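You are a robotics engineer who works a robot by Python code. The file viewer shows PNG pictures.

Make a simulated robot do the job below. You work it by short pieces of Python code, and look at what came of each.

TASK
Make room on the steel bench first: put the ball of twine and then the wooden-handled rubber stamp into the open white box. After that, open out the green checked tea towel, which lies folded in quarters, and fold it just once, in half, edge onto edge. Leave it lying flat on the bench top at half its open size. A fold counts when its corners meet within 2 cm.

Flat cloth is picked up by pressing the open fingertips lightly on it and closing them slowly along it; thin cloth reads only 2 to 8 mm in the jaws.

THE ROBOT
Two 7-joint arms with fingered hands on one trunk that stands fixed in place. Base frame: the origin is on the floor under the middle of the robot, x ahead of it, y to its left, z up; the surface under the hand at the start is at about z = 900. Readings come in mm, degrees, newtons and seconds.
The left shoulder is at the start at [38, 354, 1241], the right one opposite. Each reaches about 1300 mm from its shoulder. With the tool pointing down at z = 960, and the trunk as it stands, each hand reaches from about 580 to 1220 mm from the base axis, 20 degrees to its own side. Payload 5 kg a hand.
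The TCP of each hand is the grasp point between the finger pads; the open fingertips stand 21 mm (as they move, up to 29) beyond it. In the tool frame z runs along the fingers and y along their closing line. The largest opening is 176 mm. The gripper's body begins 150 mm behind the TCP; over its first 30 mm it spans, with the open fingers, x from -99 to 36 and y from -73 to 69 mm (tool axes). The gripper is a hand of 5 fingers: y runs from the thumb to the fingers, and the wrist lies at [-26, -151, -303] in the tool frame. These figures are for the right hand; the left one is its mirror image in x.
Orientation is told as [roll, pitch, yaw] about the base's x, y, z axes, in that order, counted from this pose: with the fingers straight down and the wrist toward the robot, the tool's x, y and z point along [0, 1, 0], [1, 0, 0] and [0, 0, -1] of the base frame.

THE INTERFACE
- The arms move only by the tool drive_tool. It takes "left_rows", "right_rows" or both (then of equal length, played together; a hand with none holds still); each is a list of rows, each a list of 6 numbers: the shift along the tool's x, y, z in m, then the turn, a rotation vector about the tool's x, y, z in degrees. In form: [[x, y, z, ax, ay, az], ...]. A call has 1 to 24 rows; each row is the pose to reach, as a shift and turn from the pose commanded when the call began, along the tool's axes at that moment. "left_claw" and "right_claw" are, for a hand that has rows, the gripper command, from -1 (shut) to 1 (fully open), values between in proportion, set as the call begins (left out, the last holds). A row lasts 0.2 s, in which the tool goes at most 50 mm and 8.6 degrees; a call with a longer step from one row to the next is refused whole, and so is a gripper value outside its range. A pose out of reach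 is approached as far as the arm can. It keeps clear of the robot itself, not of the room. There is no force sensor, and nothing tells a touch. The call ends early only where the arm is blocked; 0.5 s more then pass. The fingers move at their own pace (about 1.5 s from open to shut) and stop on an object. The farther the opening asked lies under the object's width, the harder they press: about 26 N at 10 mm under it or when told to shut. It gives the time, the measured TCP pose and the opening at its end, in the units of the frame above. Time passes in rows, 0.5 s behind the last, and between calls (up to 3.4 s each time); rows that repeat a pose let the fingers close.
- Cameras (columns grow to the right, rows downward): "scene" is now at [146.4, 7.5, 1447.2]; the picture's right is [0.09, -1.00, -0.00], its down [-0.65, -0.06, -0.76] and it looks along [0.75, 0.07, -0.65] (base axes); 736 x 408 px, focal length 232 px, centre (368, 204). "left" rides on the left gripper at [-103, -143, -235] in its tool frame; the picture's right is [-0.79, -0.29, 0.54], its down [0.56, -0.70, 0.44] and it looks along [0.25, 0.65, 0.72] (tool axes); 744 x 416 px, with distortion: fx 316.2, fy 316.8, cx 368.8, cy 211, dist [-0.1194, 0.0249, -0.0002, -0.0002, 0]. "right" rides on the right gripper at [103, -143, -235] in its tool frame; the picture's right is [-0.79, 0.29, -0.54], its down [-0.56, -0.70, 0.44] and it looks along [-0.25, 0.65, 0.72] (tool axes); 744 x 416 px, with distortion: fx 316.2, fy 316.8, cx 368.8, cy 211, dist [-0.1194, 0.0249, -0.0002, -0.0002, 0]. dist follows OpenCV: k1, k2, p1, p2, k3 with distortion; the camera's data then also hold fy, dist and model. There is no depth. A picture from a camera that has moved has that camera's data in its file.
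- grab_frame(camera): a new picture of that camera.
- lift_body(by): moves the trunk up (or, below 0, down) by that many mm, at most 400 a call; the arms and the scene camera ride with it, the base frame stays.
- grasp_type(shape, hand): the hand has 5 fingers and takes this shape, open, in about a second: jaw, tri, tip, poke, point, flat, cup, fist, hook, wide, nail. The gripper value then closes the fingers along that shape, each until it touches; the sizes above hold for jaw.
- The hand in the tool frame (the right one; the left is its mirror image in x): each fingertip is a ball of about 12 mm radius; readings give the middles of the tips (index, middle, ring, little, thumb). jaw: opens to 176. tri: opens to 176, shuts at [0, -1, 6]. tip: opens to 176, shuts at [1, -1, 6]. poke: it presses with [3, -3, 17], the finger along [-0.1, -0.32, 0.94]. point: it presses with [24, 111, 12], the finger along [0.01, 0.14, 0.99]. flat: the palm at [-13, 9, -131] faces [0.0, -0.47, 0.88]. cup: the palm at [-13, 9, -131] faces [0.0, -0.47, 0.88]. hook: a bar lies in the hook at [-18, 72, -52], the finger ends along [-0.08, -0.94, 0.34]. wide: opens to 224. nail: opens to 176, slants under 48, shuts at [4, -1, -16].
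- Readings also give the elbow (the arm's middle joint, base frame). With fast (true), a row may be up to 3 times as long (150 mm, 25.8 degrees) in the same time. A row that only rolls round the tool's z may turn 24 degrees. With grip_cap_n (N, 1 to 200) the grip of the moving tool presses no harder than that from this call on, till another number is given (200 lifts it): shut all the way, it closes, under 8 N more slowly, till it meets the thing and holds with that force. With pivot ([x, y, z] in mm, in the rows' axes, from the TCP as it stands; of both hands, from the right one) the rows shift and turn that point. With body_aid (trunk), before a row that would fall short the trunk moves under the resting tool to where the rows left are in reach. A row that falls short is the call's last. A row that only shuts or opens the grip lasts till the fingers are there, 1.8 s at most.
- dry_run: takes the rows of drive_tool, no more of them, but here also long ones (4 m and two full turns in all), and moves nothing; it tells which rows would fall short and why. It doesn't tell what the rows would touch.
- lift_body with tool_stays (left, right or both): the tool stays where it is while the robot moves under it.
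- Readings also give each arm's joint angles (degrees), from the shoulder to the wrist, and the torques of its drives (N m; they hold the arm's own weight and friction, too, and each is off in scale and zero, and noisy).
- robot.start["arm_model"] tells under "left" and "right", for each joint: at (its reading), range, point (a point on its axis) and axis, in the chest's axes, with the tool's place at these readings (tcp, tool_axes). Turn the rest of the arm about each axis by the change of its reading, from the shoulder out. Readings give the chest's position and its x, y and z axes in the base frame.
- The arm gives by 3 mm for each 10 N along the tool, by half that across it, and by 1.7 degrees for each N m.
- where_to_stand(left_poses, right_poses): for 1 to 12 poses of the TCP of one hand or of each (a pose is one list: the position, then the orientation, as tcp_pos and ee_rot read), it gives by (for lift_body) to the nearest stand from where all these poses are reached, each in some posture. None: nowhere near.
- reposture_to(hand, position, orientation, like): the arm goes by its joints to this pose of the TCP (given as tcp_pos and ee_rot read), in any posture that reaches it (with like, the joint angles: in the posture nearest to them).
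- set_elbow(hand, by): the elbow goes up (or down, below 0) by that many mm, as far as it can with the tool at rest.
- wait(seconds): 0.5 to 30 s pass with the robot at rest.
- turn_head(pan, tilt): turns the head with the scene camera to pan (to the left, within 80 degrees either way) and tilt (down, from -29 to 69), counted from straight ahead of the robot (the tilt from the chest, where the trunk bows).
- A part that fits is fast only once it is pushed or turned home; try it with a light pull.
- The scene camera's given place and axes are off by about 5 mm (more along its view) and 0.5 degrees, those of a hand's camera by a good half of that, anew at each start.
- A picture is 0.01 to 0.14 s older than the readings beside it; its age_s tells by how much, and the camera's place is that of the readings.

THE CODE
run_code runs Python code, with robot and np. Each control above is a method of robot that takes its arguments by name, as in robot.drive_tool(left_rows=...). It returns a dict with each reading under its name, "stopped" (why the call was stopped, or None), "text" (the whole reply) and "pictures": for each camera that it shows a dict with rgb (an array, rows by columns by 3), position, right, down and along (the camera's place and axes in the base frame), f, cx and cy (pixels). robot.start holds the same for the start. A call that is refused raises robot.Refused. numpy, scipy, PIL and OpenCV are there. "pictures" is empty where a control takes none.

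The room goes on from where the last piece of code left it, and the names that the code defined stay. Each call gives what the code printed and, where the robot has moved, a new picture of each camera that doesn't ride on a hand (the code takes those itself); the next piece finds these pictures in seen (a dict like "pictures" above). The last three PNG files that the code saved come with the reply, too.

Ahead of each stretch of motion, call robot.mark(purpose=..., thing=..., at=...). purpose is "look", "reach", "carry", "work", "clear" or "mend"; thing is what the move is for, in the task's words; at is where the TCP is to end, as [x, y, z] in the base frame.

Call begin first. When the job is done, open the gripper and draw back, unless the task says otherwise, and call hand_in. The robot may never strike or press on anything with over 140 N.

Request:
begin()

```text
The code runs in /workdir/runs/start0.
time_s: 0.0
left_tcp_pos: [770.9, 27.7, 1237.0]
left_ee_rot: [0.0, -0.1, 0.2]
left_grip_width: 175.7
left_shape: jaw
left_fingertips: [[-10.6, 100.1, 6.0], [18.3, 100.2, 6.6], [47.9, 101.4, 0.5], [75.0, 98.4, -32.3], [0.2, -101.3, 4.2]]
left_joint angles: [93.9, 10.1, -52.0, 94.7, 50.3, -116.8, 61.8]
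left_joint torques: [45.5, 3.14, 29.55, 5.26, -3.55, 2.17, 0.57]
left_elbow: [535.1, 414.2, 1261.5]
right_tcp_pos: [501.4, -578.8, 1202.0]
right_ee_rot: [0.2, 0.2, 0.0]
right_grip_width: 175.4
right_shape: jaw
right_fingertips: [[10.8, 100.1, 5.4], [-19.1, 100.6, 6.7], [-47.5, 101.2, 0.3], [-75.1, 98.0, -32.2], [0.7, -101.1, 4.1]]
right_joint angles: [42.1, 123.9, -16.0, 130.6, 109.3, -57.8, 30.1]
right_joint torques: [18.21, 31.0, 29.01, -21.7, -2.39, 4.55, -0.06]
right_elbow: [-103.8, -774.6, 1476.9]
trunk travel left (down, up): [-400.0, 401.0]
chest position: [36.1, -0.9, 1241.7]
chest axes: [[0.9964, 0.0, -0.0844], [0.0, 1.0, 0.0], [0.0844, 0.0, 0.9964]]
head pan, tilt: [5.0, 40.0]
at 0 s; pictures: scene
```

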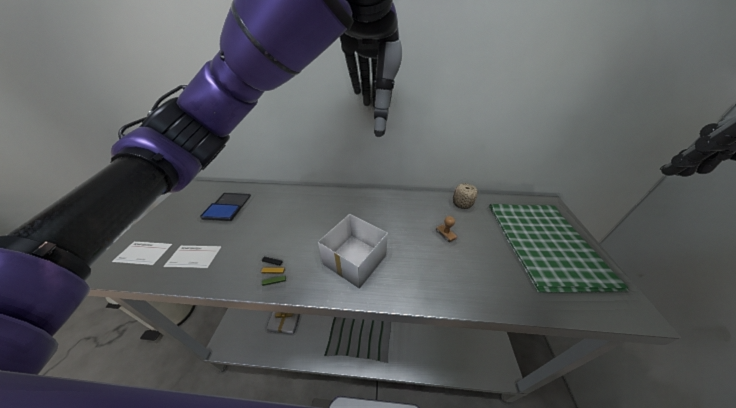

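```python
import json, cv2
from PIL import Image
s=robot.start
print(s.keys())
for k,v in s.items():
    if k not in('pictures','text'): print(k,v)
p=s['pictures']['scene']
print({k:v for k,v in p.items() if k!='rgb'})
im=Image.fromarray(p['rgb']); im.resize((736*2,408*2),Image.LANCZOS).save('s0.png')
im.crop((400,160,690,350)).resize((290*5,190*5),Image.LANCZOS).save('s1.png')
print([m for m in dir(robot) if not m.startswith('_')])
```

```text
dict_keys(['stopped', 'text', 'time_s', 'left_tcp_pos', 'left_ee_rot', 'left_grip_width', 'left_shape', 'left_fingertips', 'left_joint angles', 'left_joint torques', 'left_elbow', 'right_tcp_pos', 'right_ee_rot', 'right_grip_width', 'right_shape', 'right_fingertips', 'right_joint angles', 'right_joint torques', 'right_elbow', 'trunk travel left (down, up)', 'chest position', 'chest axes', 'head pan, tilt', 'pictures', 'arm_model'])
stopped None
time_s 0.0
left_tcp_pos [770.9, 27.7, 1237.0]
left_ee_rot [0.0, -0.1, 0.2]
left_grip_width 175.7
left_shape jaw
left_fingertips [[-10.6, 100.1, 6.0], [18.3, 100.2, 6.6], [47.9, 101.4, 0.5], [75.0, 98.4, -32.3], [0.2, -101.3, 4.2]]
left_joint angles [93.9, 10.1, -52.0, 94.7, 50.3, -116.8, 61.8]
left_joint torques [45.5, 3.14, 29.55, 5.26, -3.55, 2.17, 0.57]
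left_elbow [535.1, 414.2, 1261.5]
right_tcp_pos [501.4, -578.8, 1202.0]
right_ee_rot [0.2, 0.2, 0.0]
right_grip_width 175.4
right_shape jaw
right_fingertips [[10.8, 100.1, 5.4], [-19.1, 100.6, 6.7], [-47.5, 101.2, 0.3], [-75.1, 98.0, -32.2], [0.7, -101.1, 4.1]]
right_joint angles [42.1, 123.9, -16.0, 130.6, 109.3, -57.8, 30.1]
right_joint torques [18.21, 31.0, 29.01, -21.7, -2.39, 4.55, -0.06]
right_elbow [-103.8, -774.6, 1476.9]
trunk travel left (down, up) [-400.0, 401.0]
chest position [36.1, -0.9, 1241.7]
chest axes [[0.9964, 0.0, -0.0844], [0.0, 1.0, 0.0], [0.0844, 0.0, 0.9964]]
head pan, tilt [5.0, 40.0]
arm_model {'left': {'at': [93.92, 10.15, -51.95, 94.73, 50.34, -116.78, 61.81], 'range': [[-66.0, 170.0], [-23.0, 147.0], [-147.0, 147.0], [2.0, 144.0], [-164.0, 164.0], [-115.0, 115.0], [-172.0, 172.0]], 'point': [[2.2, 268.4, -0.6], [2.2, 354.2, -0.6], [149.2, 380.6, 11.6], [495.2, 413.7, 63.0], [532.3, 301.7, 158.8], [534.2, 55.1, 352.1], [571.5, 55.2, 311.6]], 'axis': [[0.0, -1.0, 0.0], [-0.0826, 0.0, 0.9966], [-0.981, -0.1762, -0.0813], [0.1732, -0.6067, -0.7758], [-0.0062, 0.7871, -0.6168], [-0.6476, -0.4731, -0.5973], [-0.6775, -0.0012, 0.7356]], 'slides': [False, False, False, False, False, False, False], 'tcp': [714.0, 29.2, 65.7], 'tool_axes': [[-0.0015, 1.0, 0.0003], [0.9951, 0.0014, 0.0984], [0.0984, 0.0005, -0.9951]]}, 'right': {'at': [42.12, 123.88, -16.0, 130.61, 109.33, -57.82, 30.06], 'range': [[-66.0, 170.0], [-23.0, 147.0], [-147.0, 147.0], [2.0, 144.0], [-164.0, 164.0], [-115.0, 115.0], [-172.0, 172.0]], 'point': [[2.2, -268.3, -0.6], [2.2, -354.1, -0.6], [-54.6, -478.4, 60.6], [-155.7, -774.2, 221.1], [-13.1, -738.5, 259.5], [268.9, -605.8, 292.2], [306.1, -605.6, 251.7]], 'axis': [[0.0, -1.0, 0.0], [-0.7321, 0.0, -0.6812], [-0.3797, -0.8302, 0.4081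], [-0.3419, 0.5359, 0.772], [0.8998, 0.4237, 0.1043], [0.369, -0.8665, 0.3362], [0.6763, 0.0022, -0.7367]], 'slides': [False, False, False, False, False, False, False], 'tcp': [448.2, -578.6, 5.6], 'tool_axes': [[-0.0001, 1.0, 0.0029], [0.9953, -0.0002, 0.0967], [0.0967, 0.0029, -0.9953]]}}
{'position': array([ 146.4,    7.5, 1447.2]), 'right': array([ 0.0871, -0.9962, -0.0013]), 'down': array([-0.6516, -0.056 , -0.7565]), 'along': array([ 0.7536,  0.0667, -0.654 ]), 'f': 231.5, 'cx': 368.0, 'cy': 204.0, 'age_s': 0.04}
['Refused', 'start']
at 0 s; pictures: s0.png, s1.png
```

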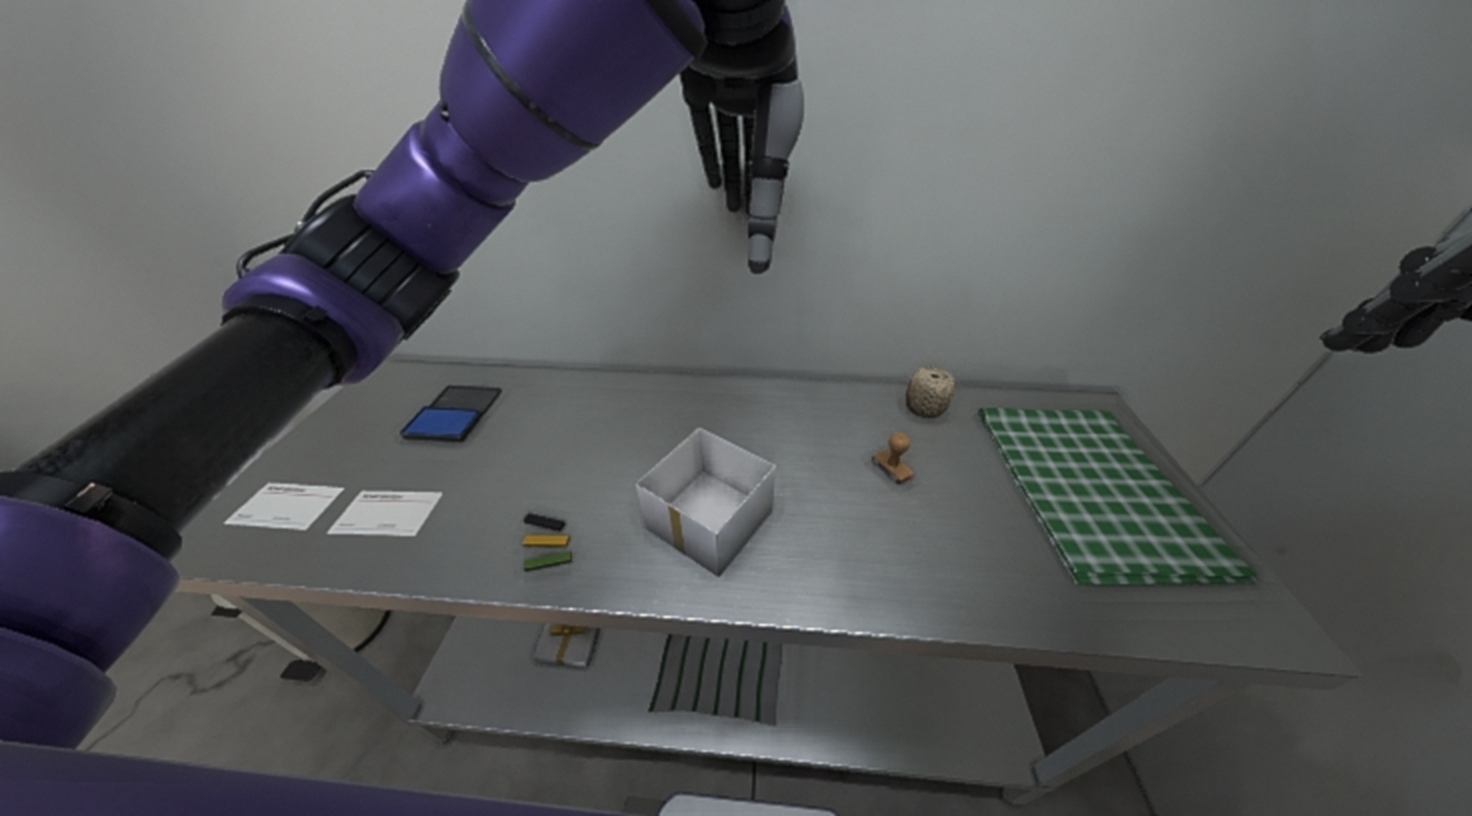

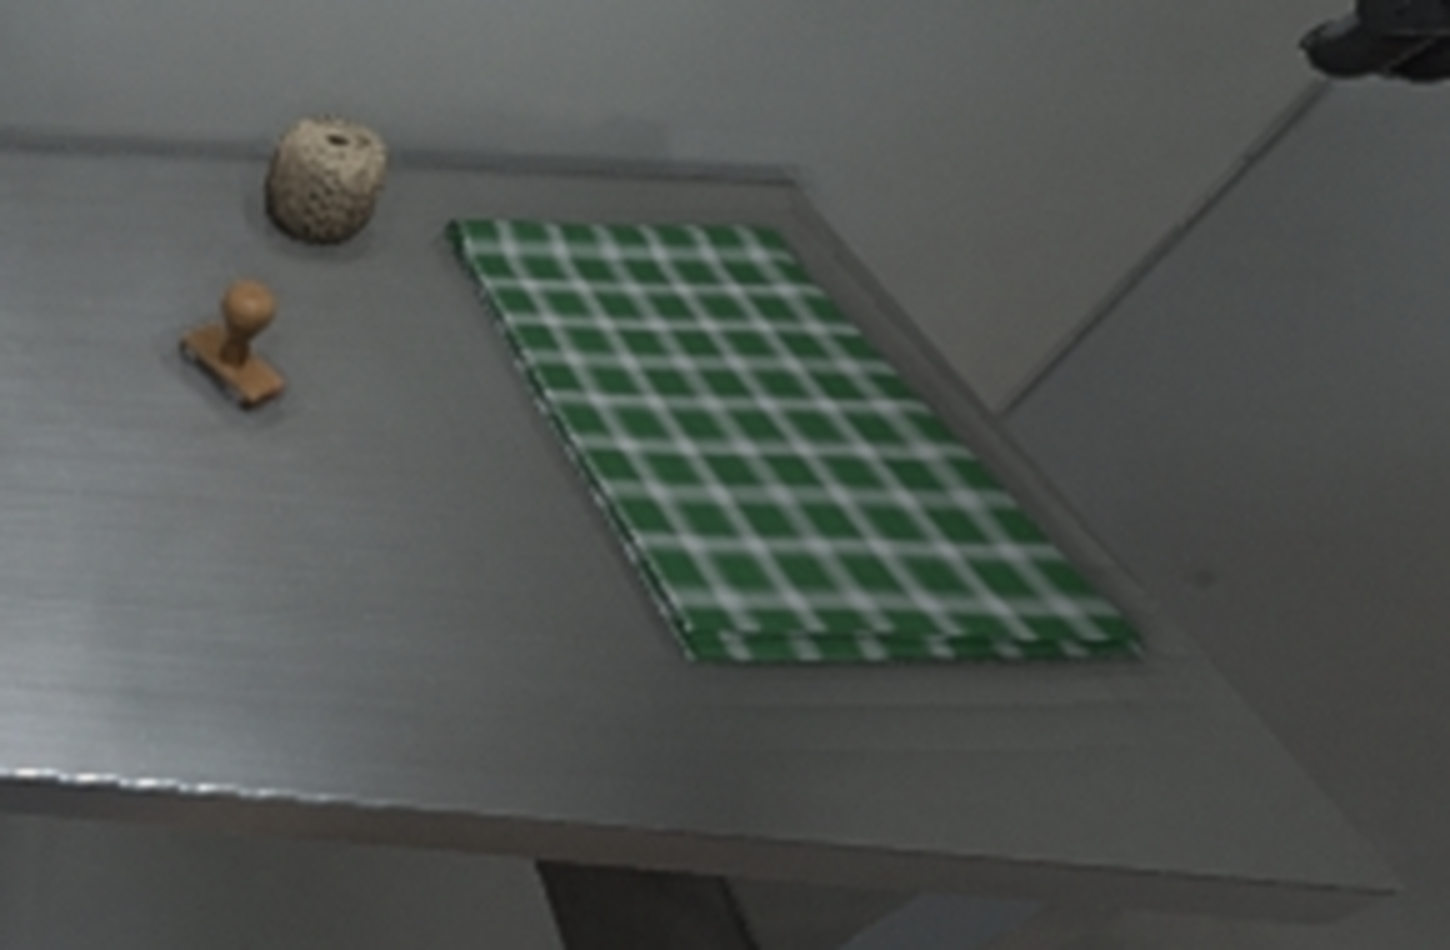

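```python
from scipy.spatial.transform import Rotation as Rot
def ray(p,u,v):
    if 'dist' in p and p.get('dist') is not None:
        K=np.array([[p['f'],0,p['cx']],[0,p.get('fy',p['f']),p['cy']],[0,0,1]])
        xy=cv2.undistortPointsIter(np.array([[[u,v]]],float),K,np.array(p['dist'],float),None,None,(3,100,1e-9))[0,0]
    else:
        xy=[(u-p['cx'])/p['f'],(v-p['cy'])/p['f']]
    d=np.array(p['along'])+xy[0]*np.array(p['right'])+xy[1]*np.array(p['down'])
    return d/np.linalg.norm(d)
def bp(p,u,v,z=900):
    d=ray(p,u,v); o=np.array(p['position'],float)
    return o+d*(z-o[2])/d[2]
def proj(p,P):
    P=np.atleast_2d(np.array(P,float))-np.array(p['position'])
    x=P@np.array(p['right']);y=P@np.array(p['down']);z=P@np.array(p['along'])
    x=x/z;y=y/z
    if 'dist' in p and p.get('dist') is not None:
        k1,k2,p1,p2,k3=p['dist']; r2=x*x+y*y
        f=1+k1*r2+k2*r2*r2+k3*r2**3
        x,y=x*f+2*p1*x*y+p2*(r2+2*x*x), y*f+p1*(r2+2*y*y)+2*p2*x*y
    return np.stack([p['cx']+p['f']*x,p['cy']+p.get('fy',p['f'])*y],1)
np.set_printoptions(precision=1,suppress=True)
p=s['pictures']['scene']
def c1(u,v): return (400+u/5-0.5,160+v/5-0.5)
for n,(u,v) in dict(tFL=(450,225),tFR=(775,228),tNR=(1145,655),tNL=(690,660),benchFR=(795,180),benchNR=(1398,890),benchN=(0,775),stampA=(182,352),stampB=(245,408),stampC=(285,392),twb=(320,242)).items():
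    print(n,bp(p,*c1(u,v)))
for n,(u,v) in dict(boxN=(719,574),boxL=(643,524),boxR=(772,511),benchNL=(180,580),benchFL=(400,360)).items():
    print(n,bp(p,u/2,v/2))
L=robot.grab_frame(camera='left');R=robot.grab_frame(camera='right')
print(L.keys())
pl=L['pictures']['left'];pr=R['pictures']['right']
print({k:v for k,v in pl.items() if k!='rgb'})
Image.fromarray(pl['rgb']).resize((1488,832),Image.LANCZOS).save('l.png')
Image.fromarray(pr['rgb']).resize((1488,832),Image.LANCZOS).save('r.png')
```

```text
tFL [ 811.6 -372.9  900. ]
tFR [ 828.2 -604.1  900. ]
tNR [ 501.1 -619.7  900. ]
tNL [ 478.5 -390.2  900. ]
benchFR [ 887.2 -647.6  900. ]
benchNR [ 394.4 -646.1  900. ]
benchN [391.3 -44.  900. ]
stampA [ 669.3 -164.1  900. ]
stampB [ 625.7 -196.1  900. ]
stampC [ 640.8 -223.   900. ]
twb [ 784.8 -275.6  900. ]
boxN [452.1  56.7 900. ]
boxL [518.1 171.5 900. ]
boxR [555.9  -7.9 900. ]
benchNL [384.9 735.7 900. ]
benchFL [868.2 765.  900. ]
dict_keys(['stopped', 'text', 'taken', 'pictures'])
{'position': array([ 627.1,  -74. , 1471.4]), 'right': array([-0.3, -0.8, -0.5]), 'down': array([-0.7,  0.6, -0.4]), 'along': array([ 0.7,  0.3, -0.7]), 'f': 316.2, 'cx': 368.8, 'cy': 211.0, 'fy': 316.8, 'dist': array([-0.1,  0. , -0. , -0. ,  0. ]), 'model': 'radial', 'age_s': 0.054}
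at 0 s; pictures: l.png, r.png
```

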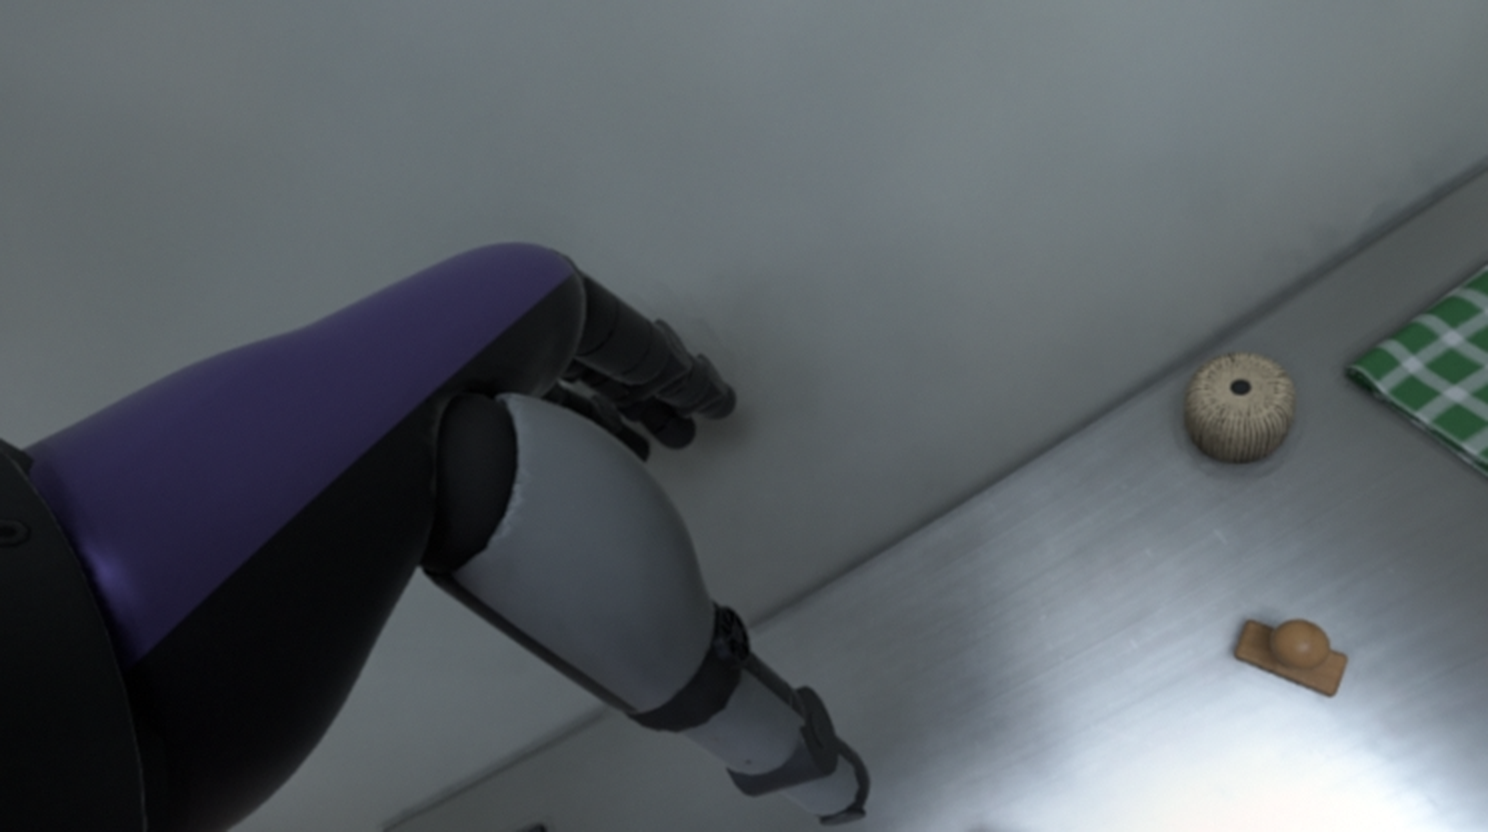

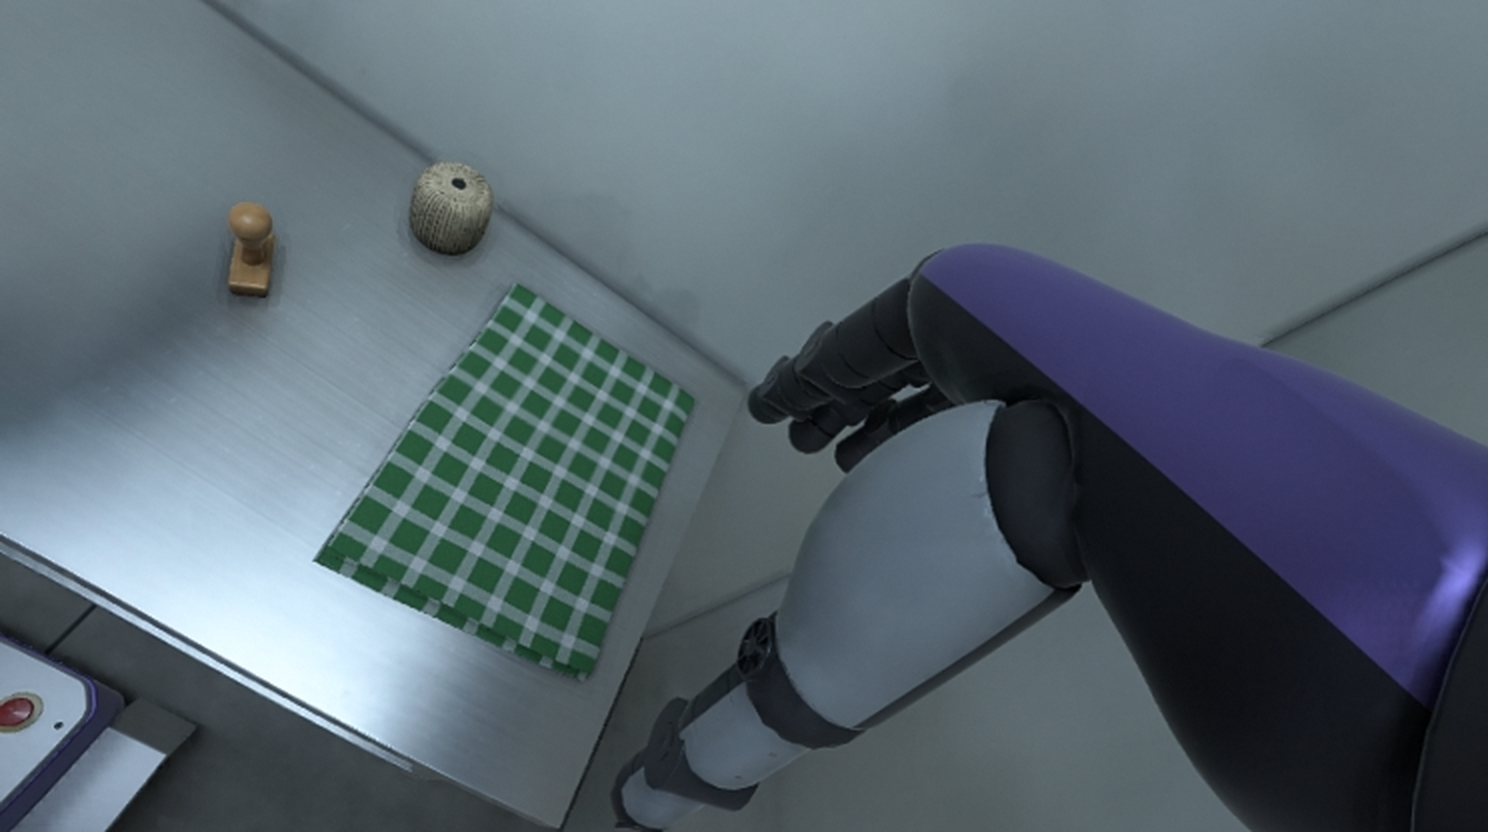

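```python
def crop(p,box,k,name,gain=1.0):
    a=np.clip(p['rgb'].astype(float)*gain,0,255).astype(np.uint8)
    im=Image.fromarray(a).crop(box); im=im.resize((im.width*k,im.height*k),Image.BICUBIC); im.save(name)
crop(pr,(145,130,360,350),6,'a.png',1.3)
crop(pr,(150,255,310,350),10,'b.png',1.3)
crop(pl,(580,120,744,360),6,'c.png',1.3)
```

```text
at 0 s; pictures: a.png, b.png, c.png
```

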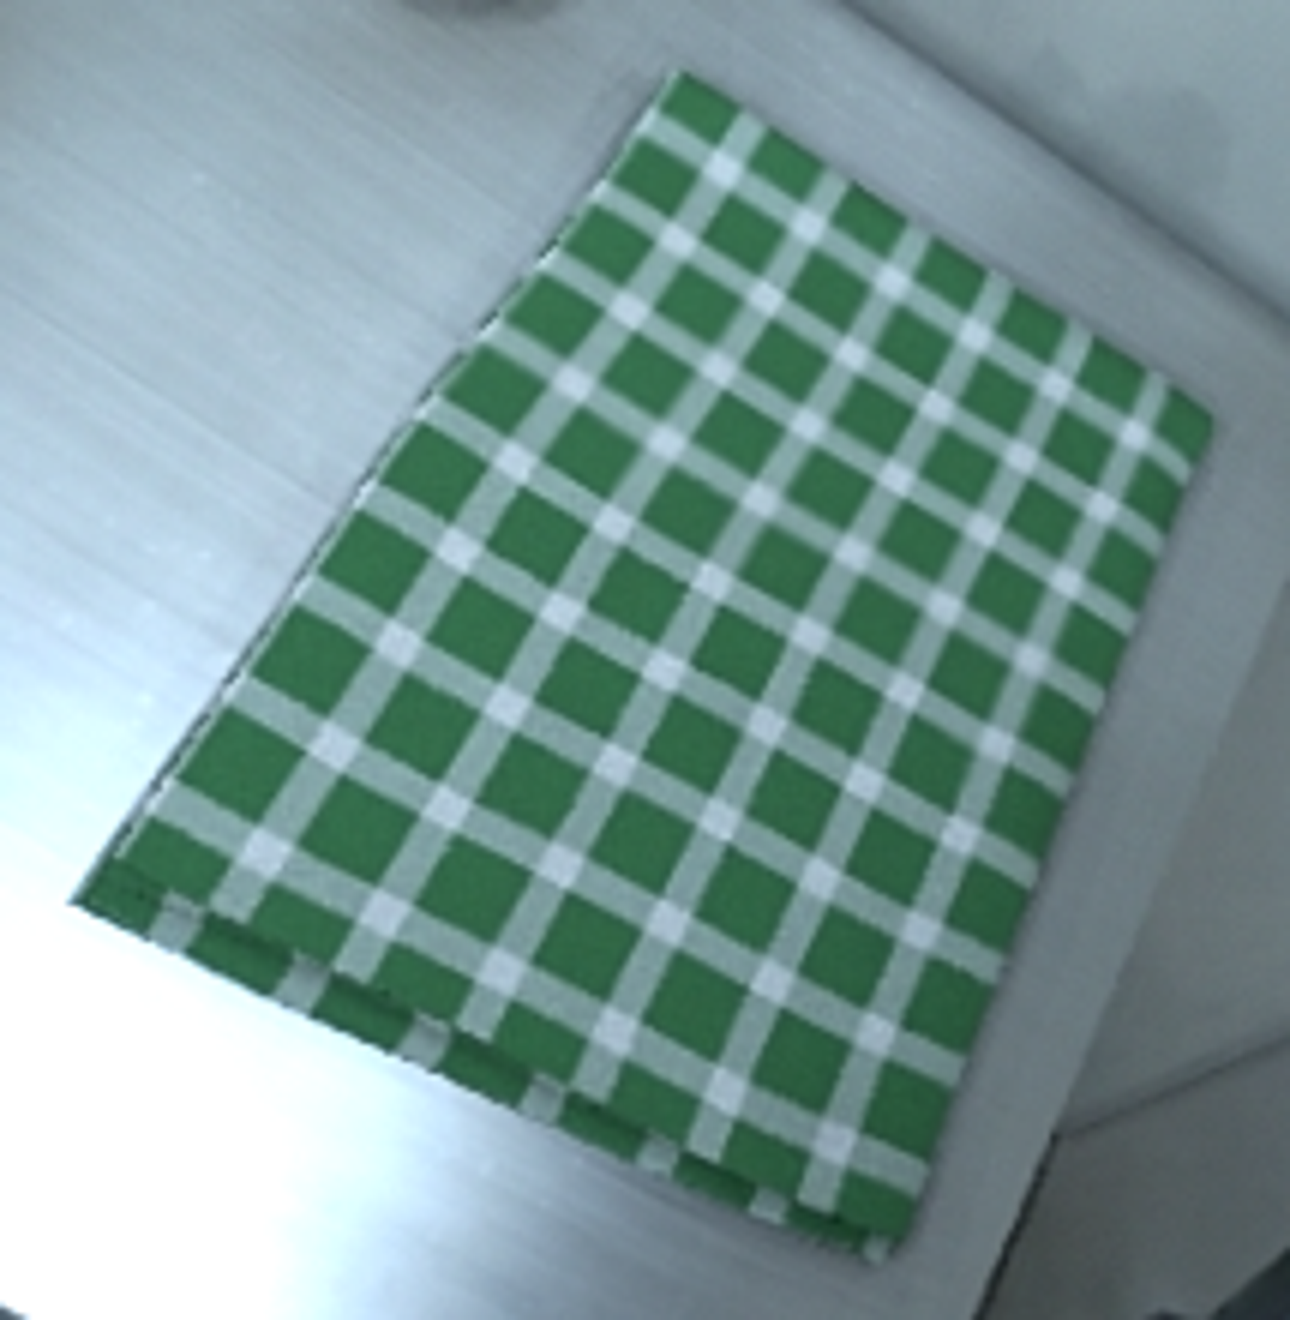

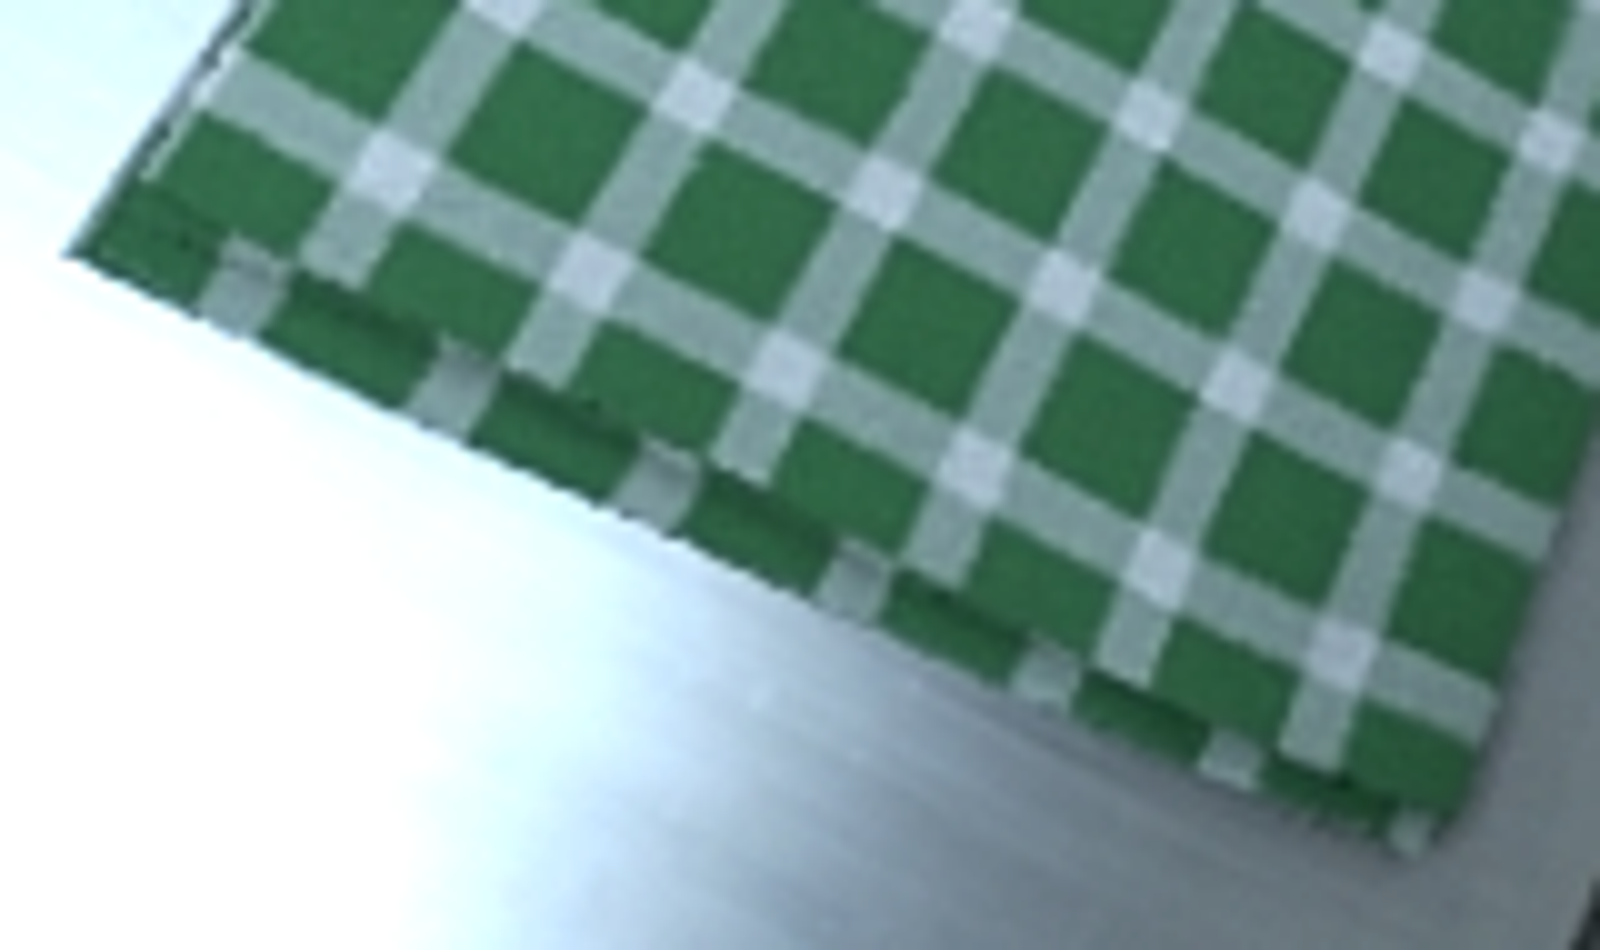

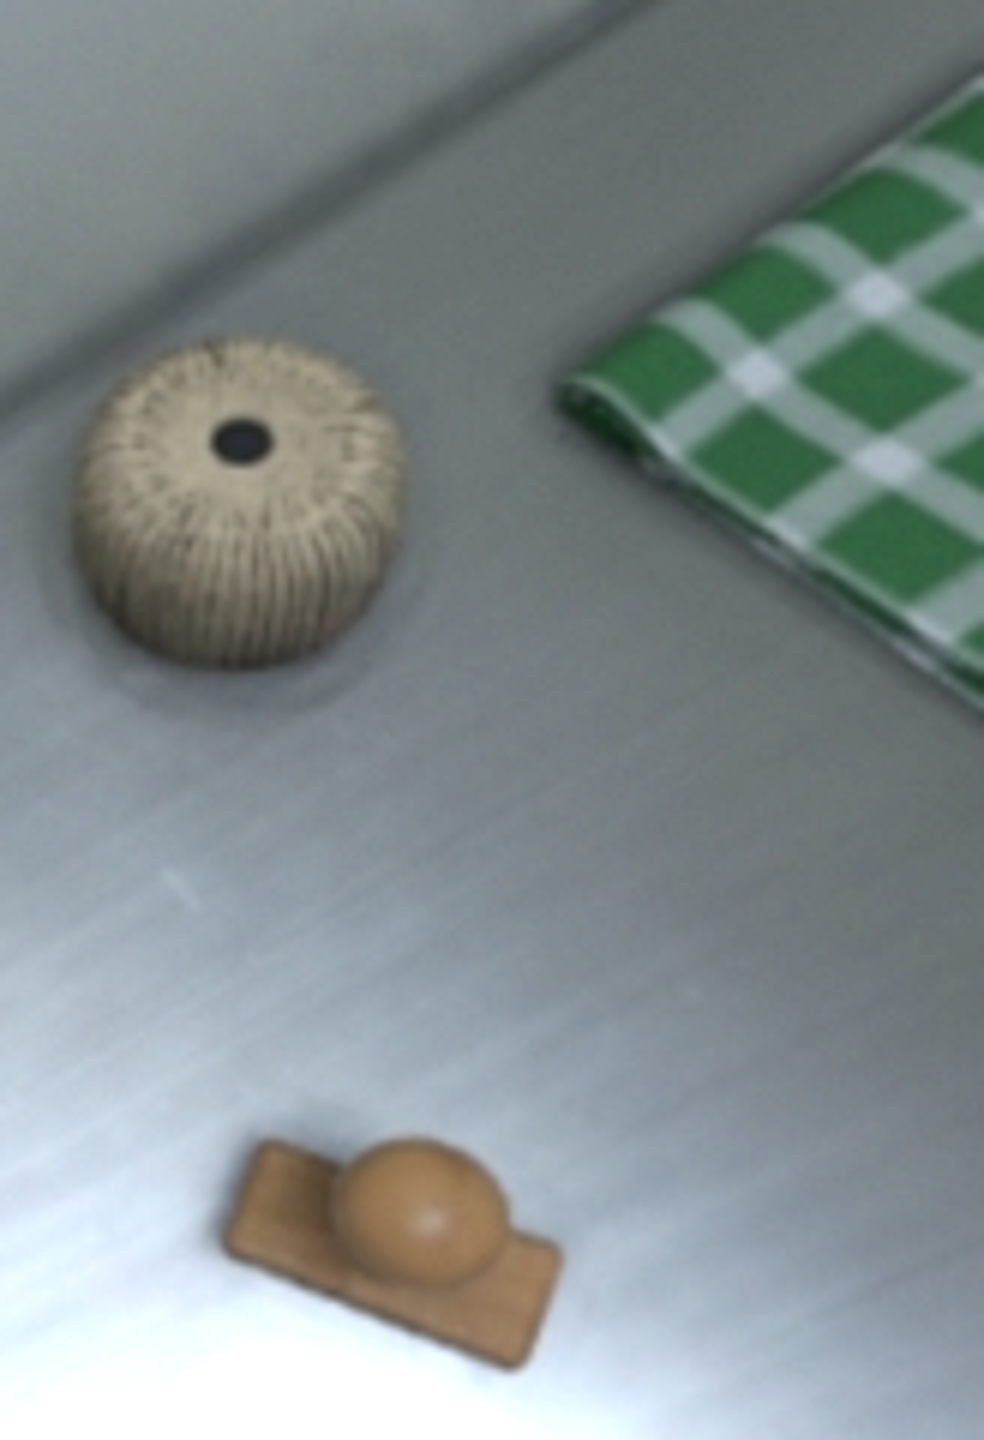

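```python
import time
def tri(obs):
    A=np.zeros((3,3));b=np.zeros(3);L=[]
    for p,u,v in obs:
        d=ray(p,u,v);o=np.array(p['position'],float);M=np.eye(3)-np.outer(d,d);A+=M;b+=M@o;L.append((M,o))
    X=np.linalg.solve(A,b)
    return X,[round(float(np.linalg.norm(M@(X-o))),1) for M,o in L]
def cc(box,k): return lambda u,v:(box[0]+(u+0.5)/k-0.5,box[1]+(v+0.5)/k-0.5)
ca=cc((145,130),6);cl=cc((580,120),6);cs=cc((400,160),5);h=cc((0,0),2)
print('twine hole',tri([(pl,*cl(242,441)),(pr,*h(459,183)),(p,*cs(338,140))]))
print('stamp knob',tri([(pl,*cl(421,1212)),(pr,*h(250,221)),(p,*cs(249,307))]))
print('check1',tri([(pl,*cl(761,373)),(pr,*ca(724,168))]))
print('check2',tri([(pl,*cl(880,295)),(pr,*ca(808,224))]))
print('check3',tri([(pl,*cl(887,462)),(pr,*ca(678,238))]))
print('NL',tri([(p,*cs(690,660)),(pr,*ca(70,903))]))
print('benchFR',tri([(p,*cs(795,180)),(pr,*h(745,385))]))
print('benchNR',tri([(p,*cs(1398,890)),(pr,*h(560,828))]))
for n,(u,v) in dict(A=(272,1138),B=(224,1250),C=(520,1372),D=(565,1250)).items(): print('stamp',n,bp(pl,*cl(u,v),z=915))
for n,(u,v) in dict(FL=(678,68),FR=(1214,418),NR=(885,1262),NL=(70,903),NLtop=(115,860),NRtop=(910,1235)).items(): print('towel',n,bp(pr,*ca(u,v),z=902),bp(pr,*ca(u,v),z=912))
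crop(p,(305,200,400,295),12,'a.png',1.2)
crop(pr,(100,70,260,160),9,'b.png',1.3)
```

```text
twine hole (array([ 825.9, -278.6,  963.5]), [2.6, 5.0, 4.0])
stamp knob (array([ 661.3, -189.9,  955.1]), [2.4, 3.9, 4.2])
check1 (array([ 790.8, -404.5,  904.4]), [3.6, 3.6])
check2 (array([ 792.2, -438.7,  903.4]), [3.7, 3.7])
check3 (array([ 758.3, -407. ,  899.5]), [3.6, 3.6])
NL (array([ 481.8, -393.1,  896. ]), [1.0, 1.0])
benchFR (array([ 900.8, -656.3,  894.6]), [4.4, 4.4])
benchNR (array([ 397.2, -657.8,  890.8]), [1.3, 1.3])
stamp A [ 692.2 -180.9  915. ]
stamp B [ 676.2 -156.1  915. ]
stamp C [ 627.2 -190.3  915. ]
stamp D [ 643.5 -214.6  915. ]
towel FL [ 822.5 -371.2  902. ] [ 813.8 -373.2  912. ]
towel FR [ 832.3 -603.7  902. ] [ 823.5 -601.3  912. ]
towel NR [ 503.1 -624.2  902. ] [ 500.3 -621.5  912. ]
towel NL [ 481.4 -393.6  902. ] [ 479.  -395.1  912. ]
towel NLtop [ 496.  -395.7  902. ] [ 493.4 -397.2  912. ]
towel NRtop [ 512.9 -627.6  902. ] [ 510.  -624.8  912. ]
at 0 s; pictures: a.png, b.png
```

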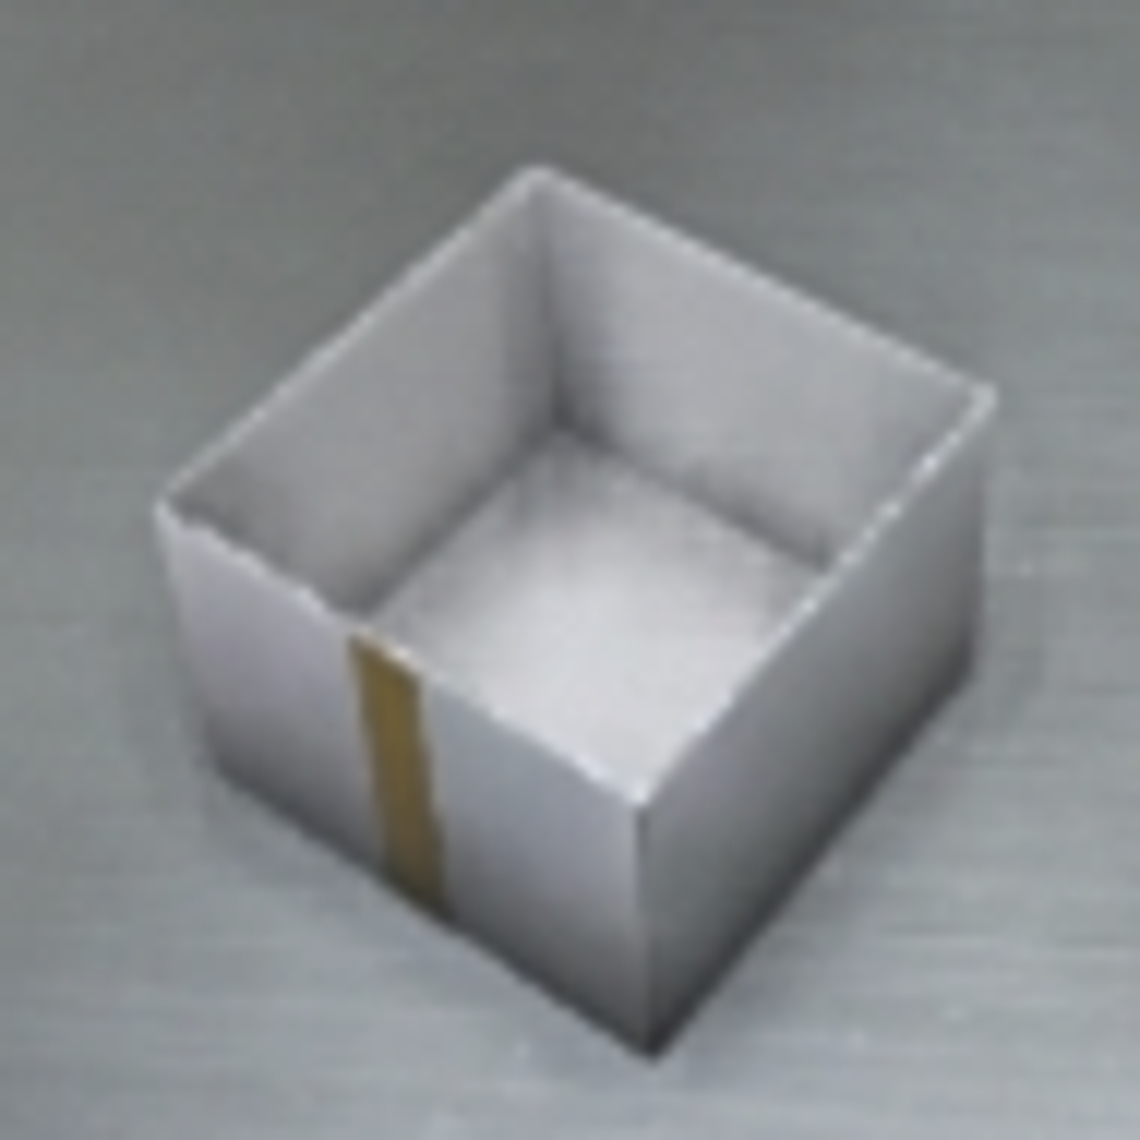

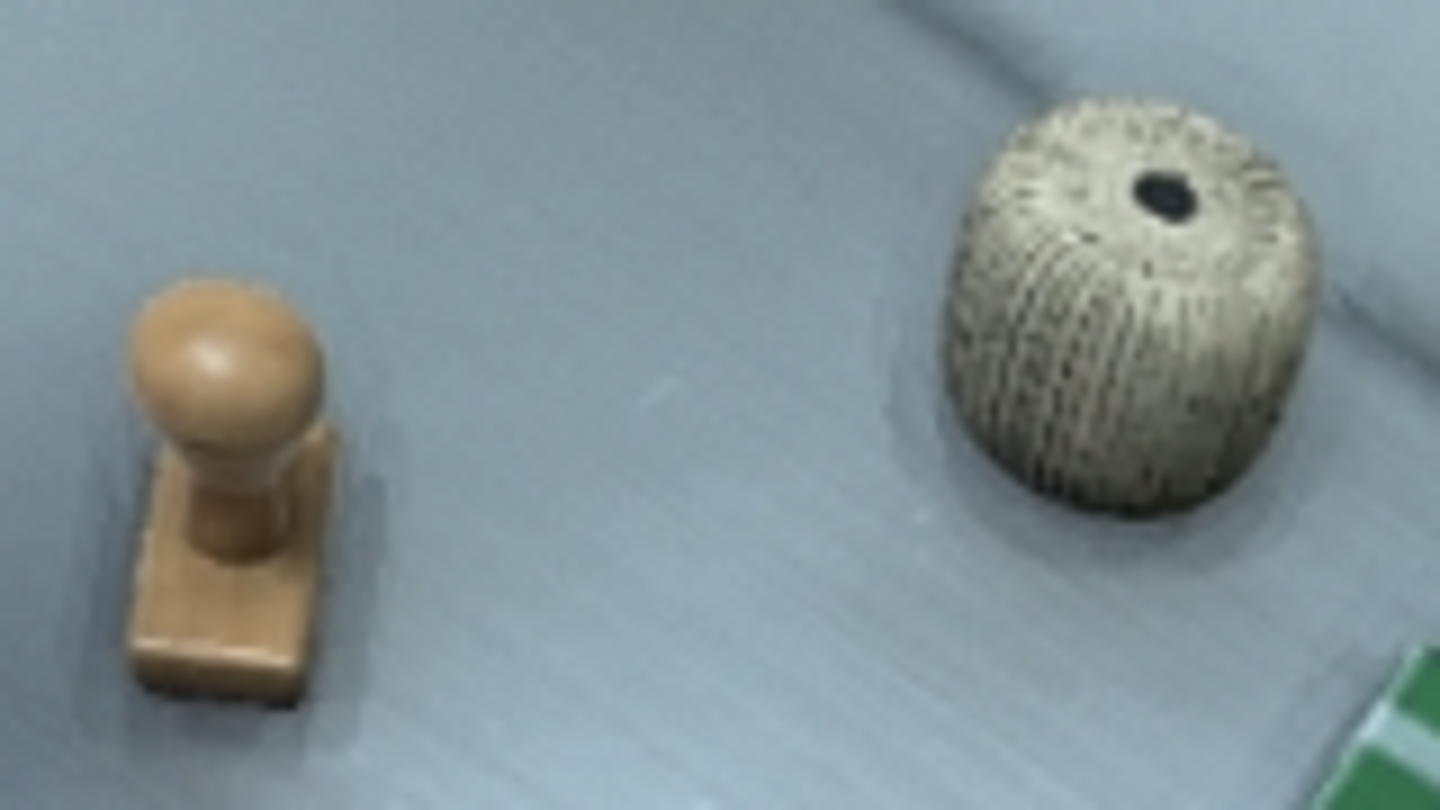

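```python
cb=cc((305,200),12)
for zt in (900,894):
  bot={n:bp(p,*cb(u,v),z=zt) for n,(u,v) in dict(N=(655,1066),L=(215,770),R=(975,680),F=(560,422)).items()}
  print(bot)
  for zr in (975,985,995):
    top={n:bp(p,*cb(u,v),z=zr) for n,(u,v) in dict(N=(643,805),L=(158,508),R=(997,395),F=(538,165)).items()}
    print(zr,top,[round(np.linalg.norm(top[a]-top[b])) for a,b in('NL','LF','FR','RN')])
# twine size
for (a,b,pp,c,X) in [((72,510),(408,480),pl,cl,[826,-279,930]),((945,330),(1318,290),pr,cc((100,70),9),[826,-279,930]),((332,1205),(510,1220),pl,cl,[661,-190,955]),((130,360),(326,380),pr,cc((100,70),9),[661,-190,955])]:
    r1=ray(pp,*c(*a));r2=ray(pp,*c(*b));print(np.arccos(r1@r2)*np.linalg.norm(np.array(X)-pp['position']))
```

```text
{'N': array([448.2,  57.2, 900. ]), 'L': array([512.8, 167.5, 900. ]), 'R': array([553.4,  -7.4, 900. ]), 'F': array([625.8, 102.9, 900. ])}
975 {'N': array([461.9,  59.2, 975. ]), 'L': array([527.9, 173.9, 975. ]), 'R': array([576.7,  -8.1, 975. ]), 'F': array([643.6, 107.3, 975. ])} [132, 134, 133, 133]
985 {'N': array([455.2,  58.1, 985. ]), 'L': array([519.8, 170.4, 985. ]), 'R': array([567.6,  -7.7, 985. ]), 'F': array([633. , 105.2, 985. ])} [129, 131, 130, 130]
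995 {'N': array([448.5,  57. , 995. ]), 'L': array([511.7, 166.8, 995. ]), 'R': array([558.5,  -7.4, 995. ]), 'F': array([622.5, 103.1, 995. ])} [127, 128, 128, 127]
{'N': array([451.5,  57.8, 894. ]), 'L': array([516.8, 169.3, 894. ]), 'R': array([557.8,  -7.6, 894. ]), 'F': array([631.1, 104. , 894. ])}
975 {'N': array([461.9,  59.2, 975. ]), 'L': array([527.9, 173.9, 975. ]), 'R': array([576.7,  -8.1, 975. ]), 'F': array([643.6, 107.3, 975. ])} [132, 134, 133, 133]
985 {'N': array([455.2,  58.1, 985. ]), 'L': array([519.8, 170.4, 985. ]), 'R': array([567.6,  -7.7, 985. ]), 'F': array([633. , 105.2, 985. ])} [129, 131, 130, 130]
995 {'N': array([448.5,  57. , 995. ]), 'L': array([511.7, 166.8, 995. ]), 'R': array([558.5,  -7.4, 995. ]), 'F': array([622.5, 103.1, 995. ])} [127, 128, 128, 127]
78.06420800157582
81.76671567643862
31.697909337861564
31.1066301321547
at 0 s; pictures: none, as the robot has not moved
```

```python
crop(pr,(290,150,420,416),4,'a.png',1.6)
crop(p,(520,90,736,408),4,'b.png',1.9)
for u,v in [(645,637),(785,575)]: print('floor line',bp(pr,*h(u,v),z=0))
# vertical room corner: azimuth lines from two cameras
def az(pp,u,v):
    d=ray(pp,u,v); return np.array(pp['position'][:2]),d[:2]/np.linalg.norm(d[:2])
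for a in [(1203,483),(1310,370)]:
  for b in [(1265,342),(1480,235)]:
    o1,d1=az(p,*h(*a));o2,d2=az(pr,*h(*b))
    t=np.linalg.solve(np.array([d1,-d2]).T,o2-o1);print(o1+t[0]*d1)
for u,v in [(215,5),(400,135),(600,280),(740,380)]: print('far edge',bp(pr,*h(u,v),z=895))
for u,v in [(400,825),(800,600),(1100,420),(1480,168)]: print('far edge L',bp(pl,*h(u,v),z=895))
```

```text
floor line [ 907.5 -965.7    0. ]
floor line [ 1273.1 -1291.      0. ]
[ 894.3 -953.1]
[ 896.6 -956.1]
[ 923.2 -978.8]
[ 925.7 -982. ]
far edge [907.8  77.4 895. ]
far edge [ 909.7 -163.6  895. ]
far edge [ 906.9 -439.   895. ]
far edge [ 908.3 -647.2  895. ]
far edge L [897.1 823.3 895. ]
far edge L [900.  141.2 895. ]
far edge L [ 896.  -195.9  895. ]
far edge L [ 899.  -575.4  895. ]
at 0 s; pictures: a.png, b.png
```

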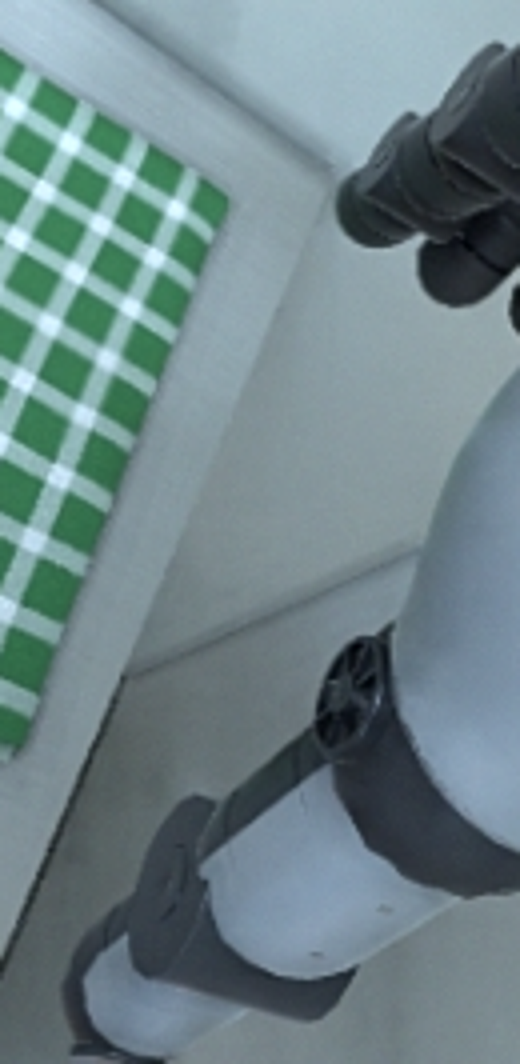

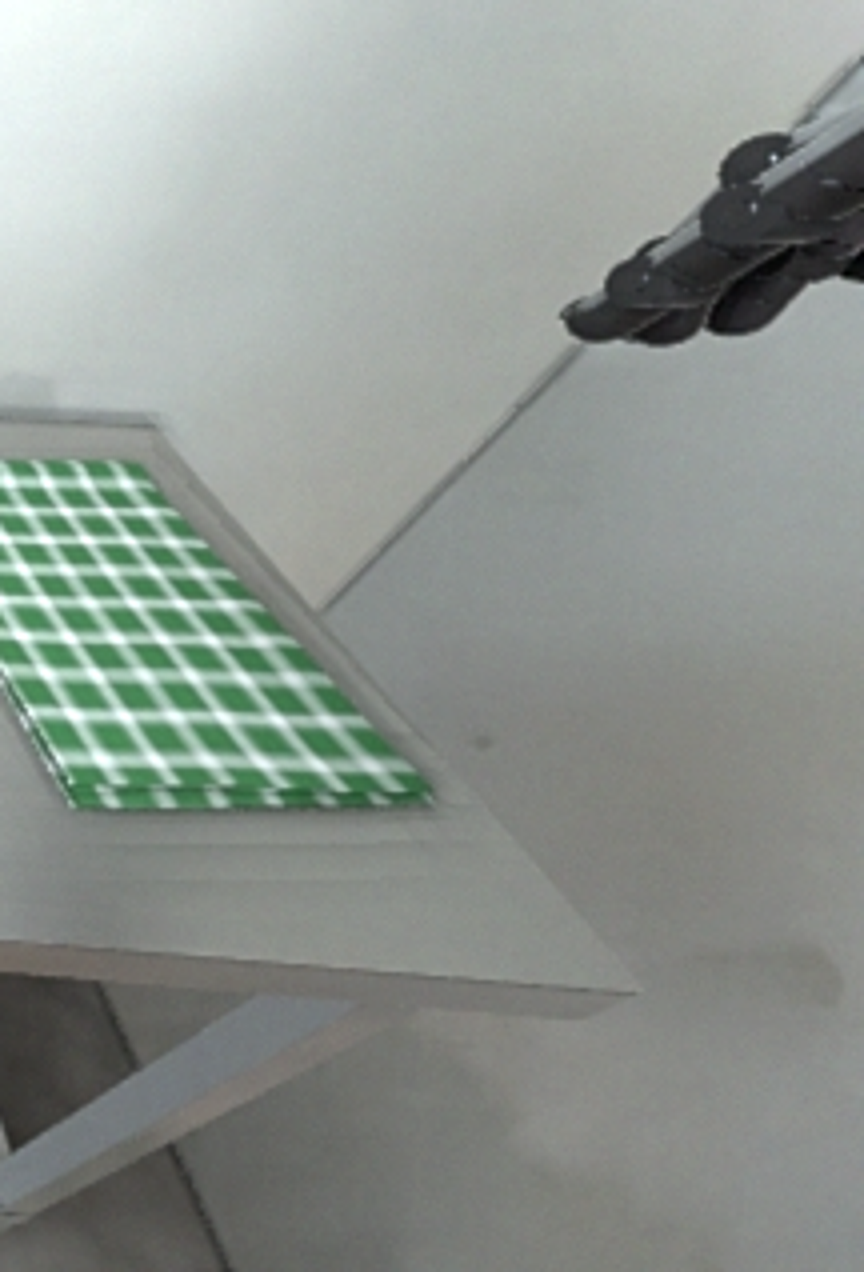

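```python
from scipy.optimize import least_squares
AM=s['arm_model']
R0=np.array([[0,1,0],[1,0,0],[0,0,-1.]]).T
def Rrpy(r,p_,y): return Rot.from_euler('xyz',[r,p_,y],degrees=True).as_matrix()@R0
def rpyR(R): return Rot.from_matrix(R@R0.T).as_euler('xyz',degrees=True)
def fk(hand,q,chest=None,full=False):
    m=AM[hand]; R=np.eye(3);t=np.zeros(3);pts=[];axs=[]
    for i in range(7):
        a=np.array(m['axis'][i]);a=a/np.linalg.norm(a);pt=np.array(m['point'][i])
        pts.append(R@pt+t);axs.append(R@a)
        Ri=Rot.from_rotvec(a*np.radians(q[i]-m['at'][i])).as_matrix()
        t=t+R@(pt-Ri@pt);R=R@Ri
    P=R@np.array(m['tcp'])+t;Rt=R@np.array(m['tool_axes']).T
    cp,cR=chest if chest is not None else CH
    if full: return cR@P+cp,cR@Rt,np.array(pts)@cR.T+cp,np.array(axs)@cR.T
    return cR@P+cp,cR@Rt
CH=(np.array(s['chest position']),np.array(s['chest axes']).T)
for hd in('left','right'):
    P,Rm=fk(hd,s[hd+'_joint angles']);print(P,rpyR(Rm))
print(s['chest axes'])
```

```text
[ 753.1   28.  1246.3] [ 0.1 -0.8  0.1]
[ 483.3 -579.7 1209.5] [ 0.2 -0.7 -0.1]
[[0.9964, 0.0, -0.0844], [0.0, 1.0, 0.0], [0.0844, 0.0, 0.9964]]
at 0 s; pictures: none, as the robot has not moved
```

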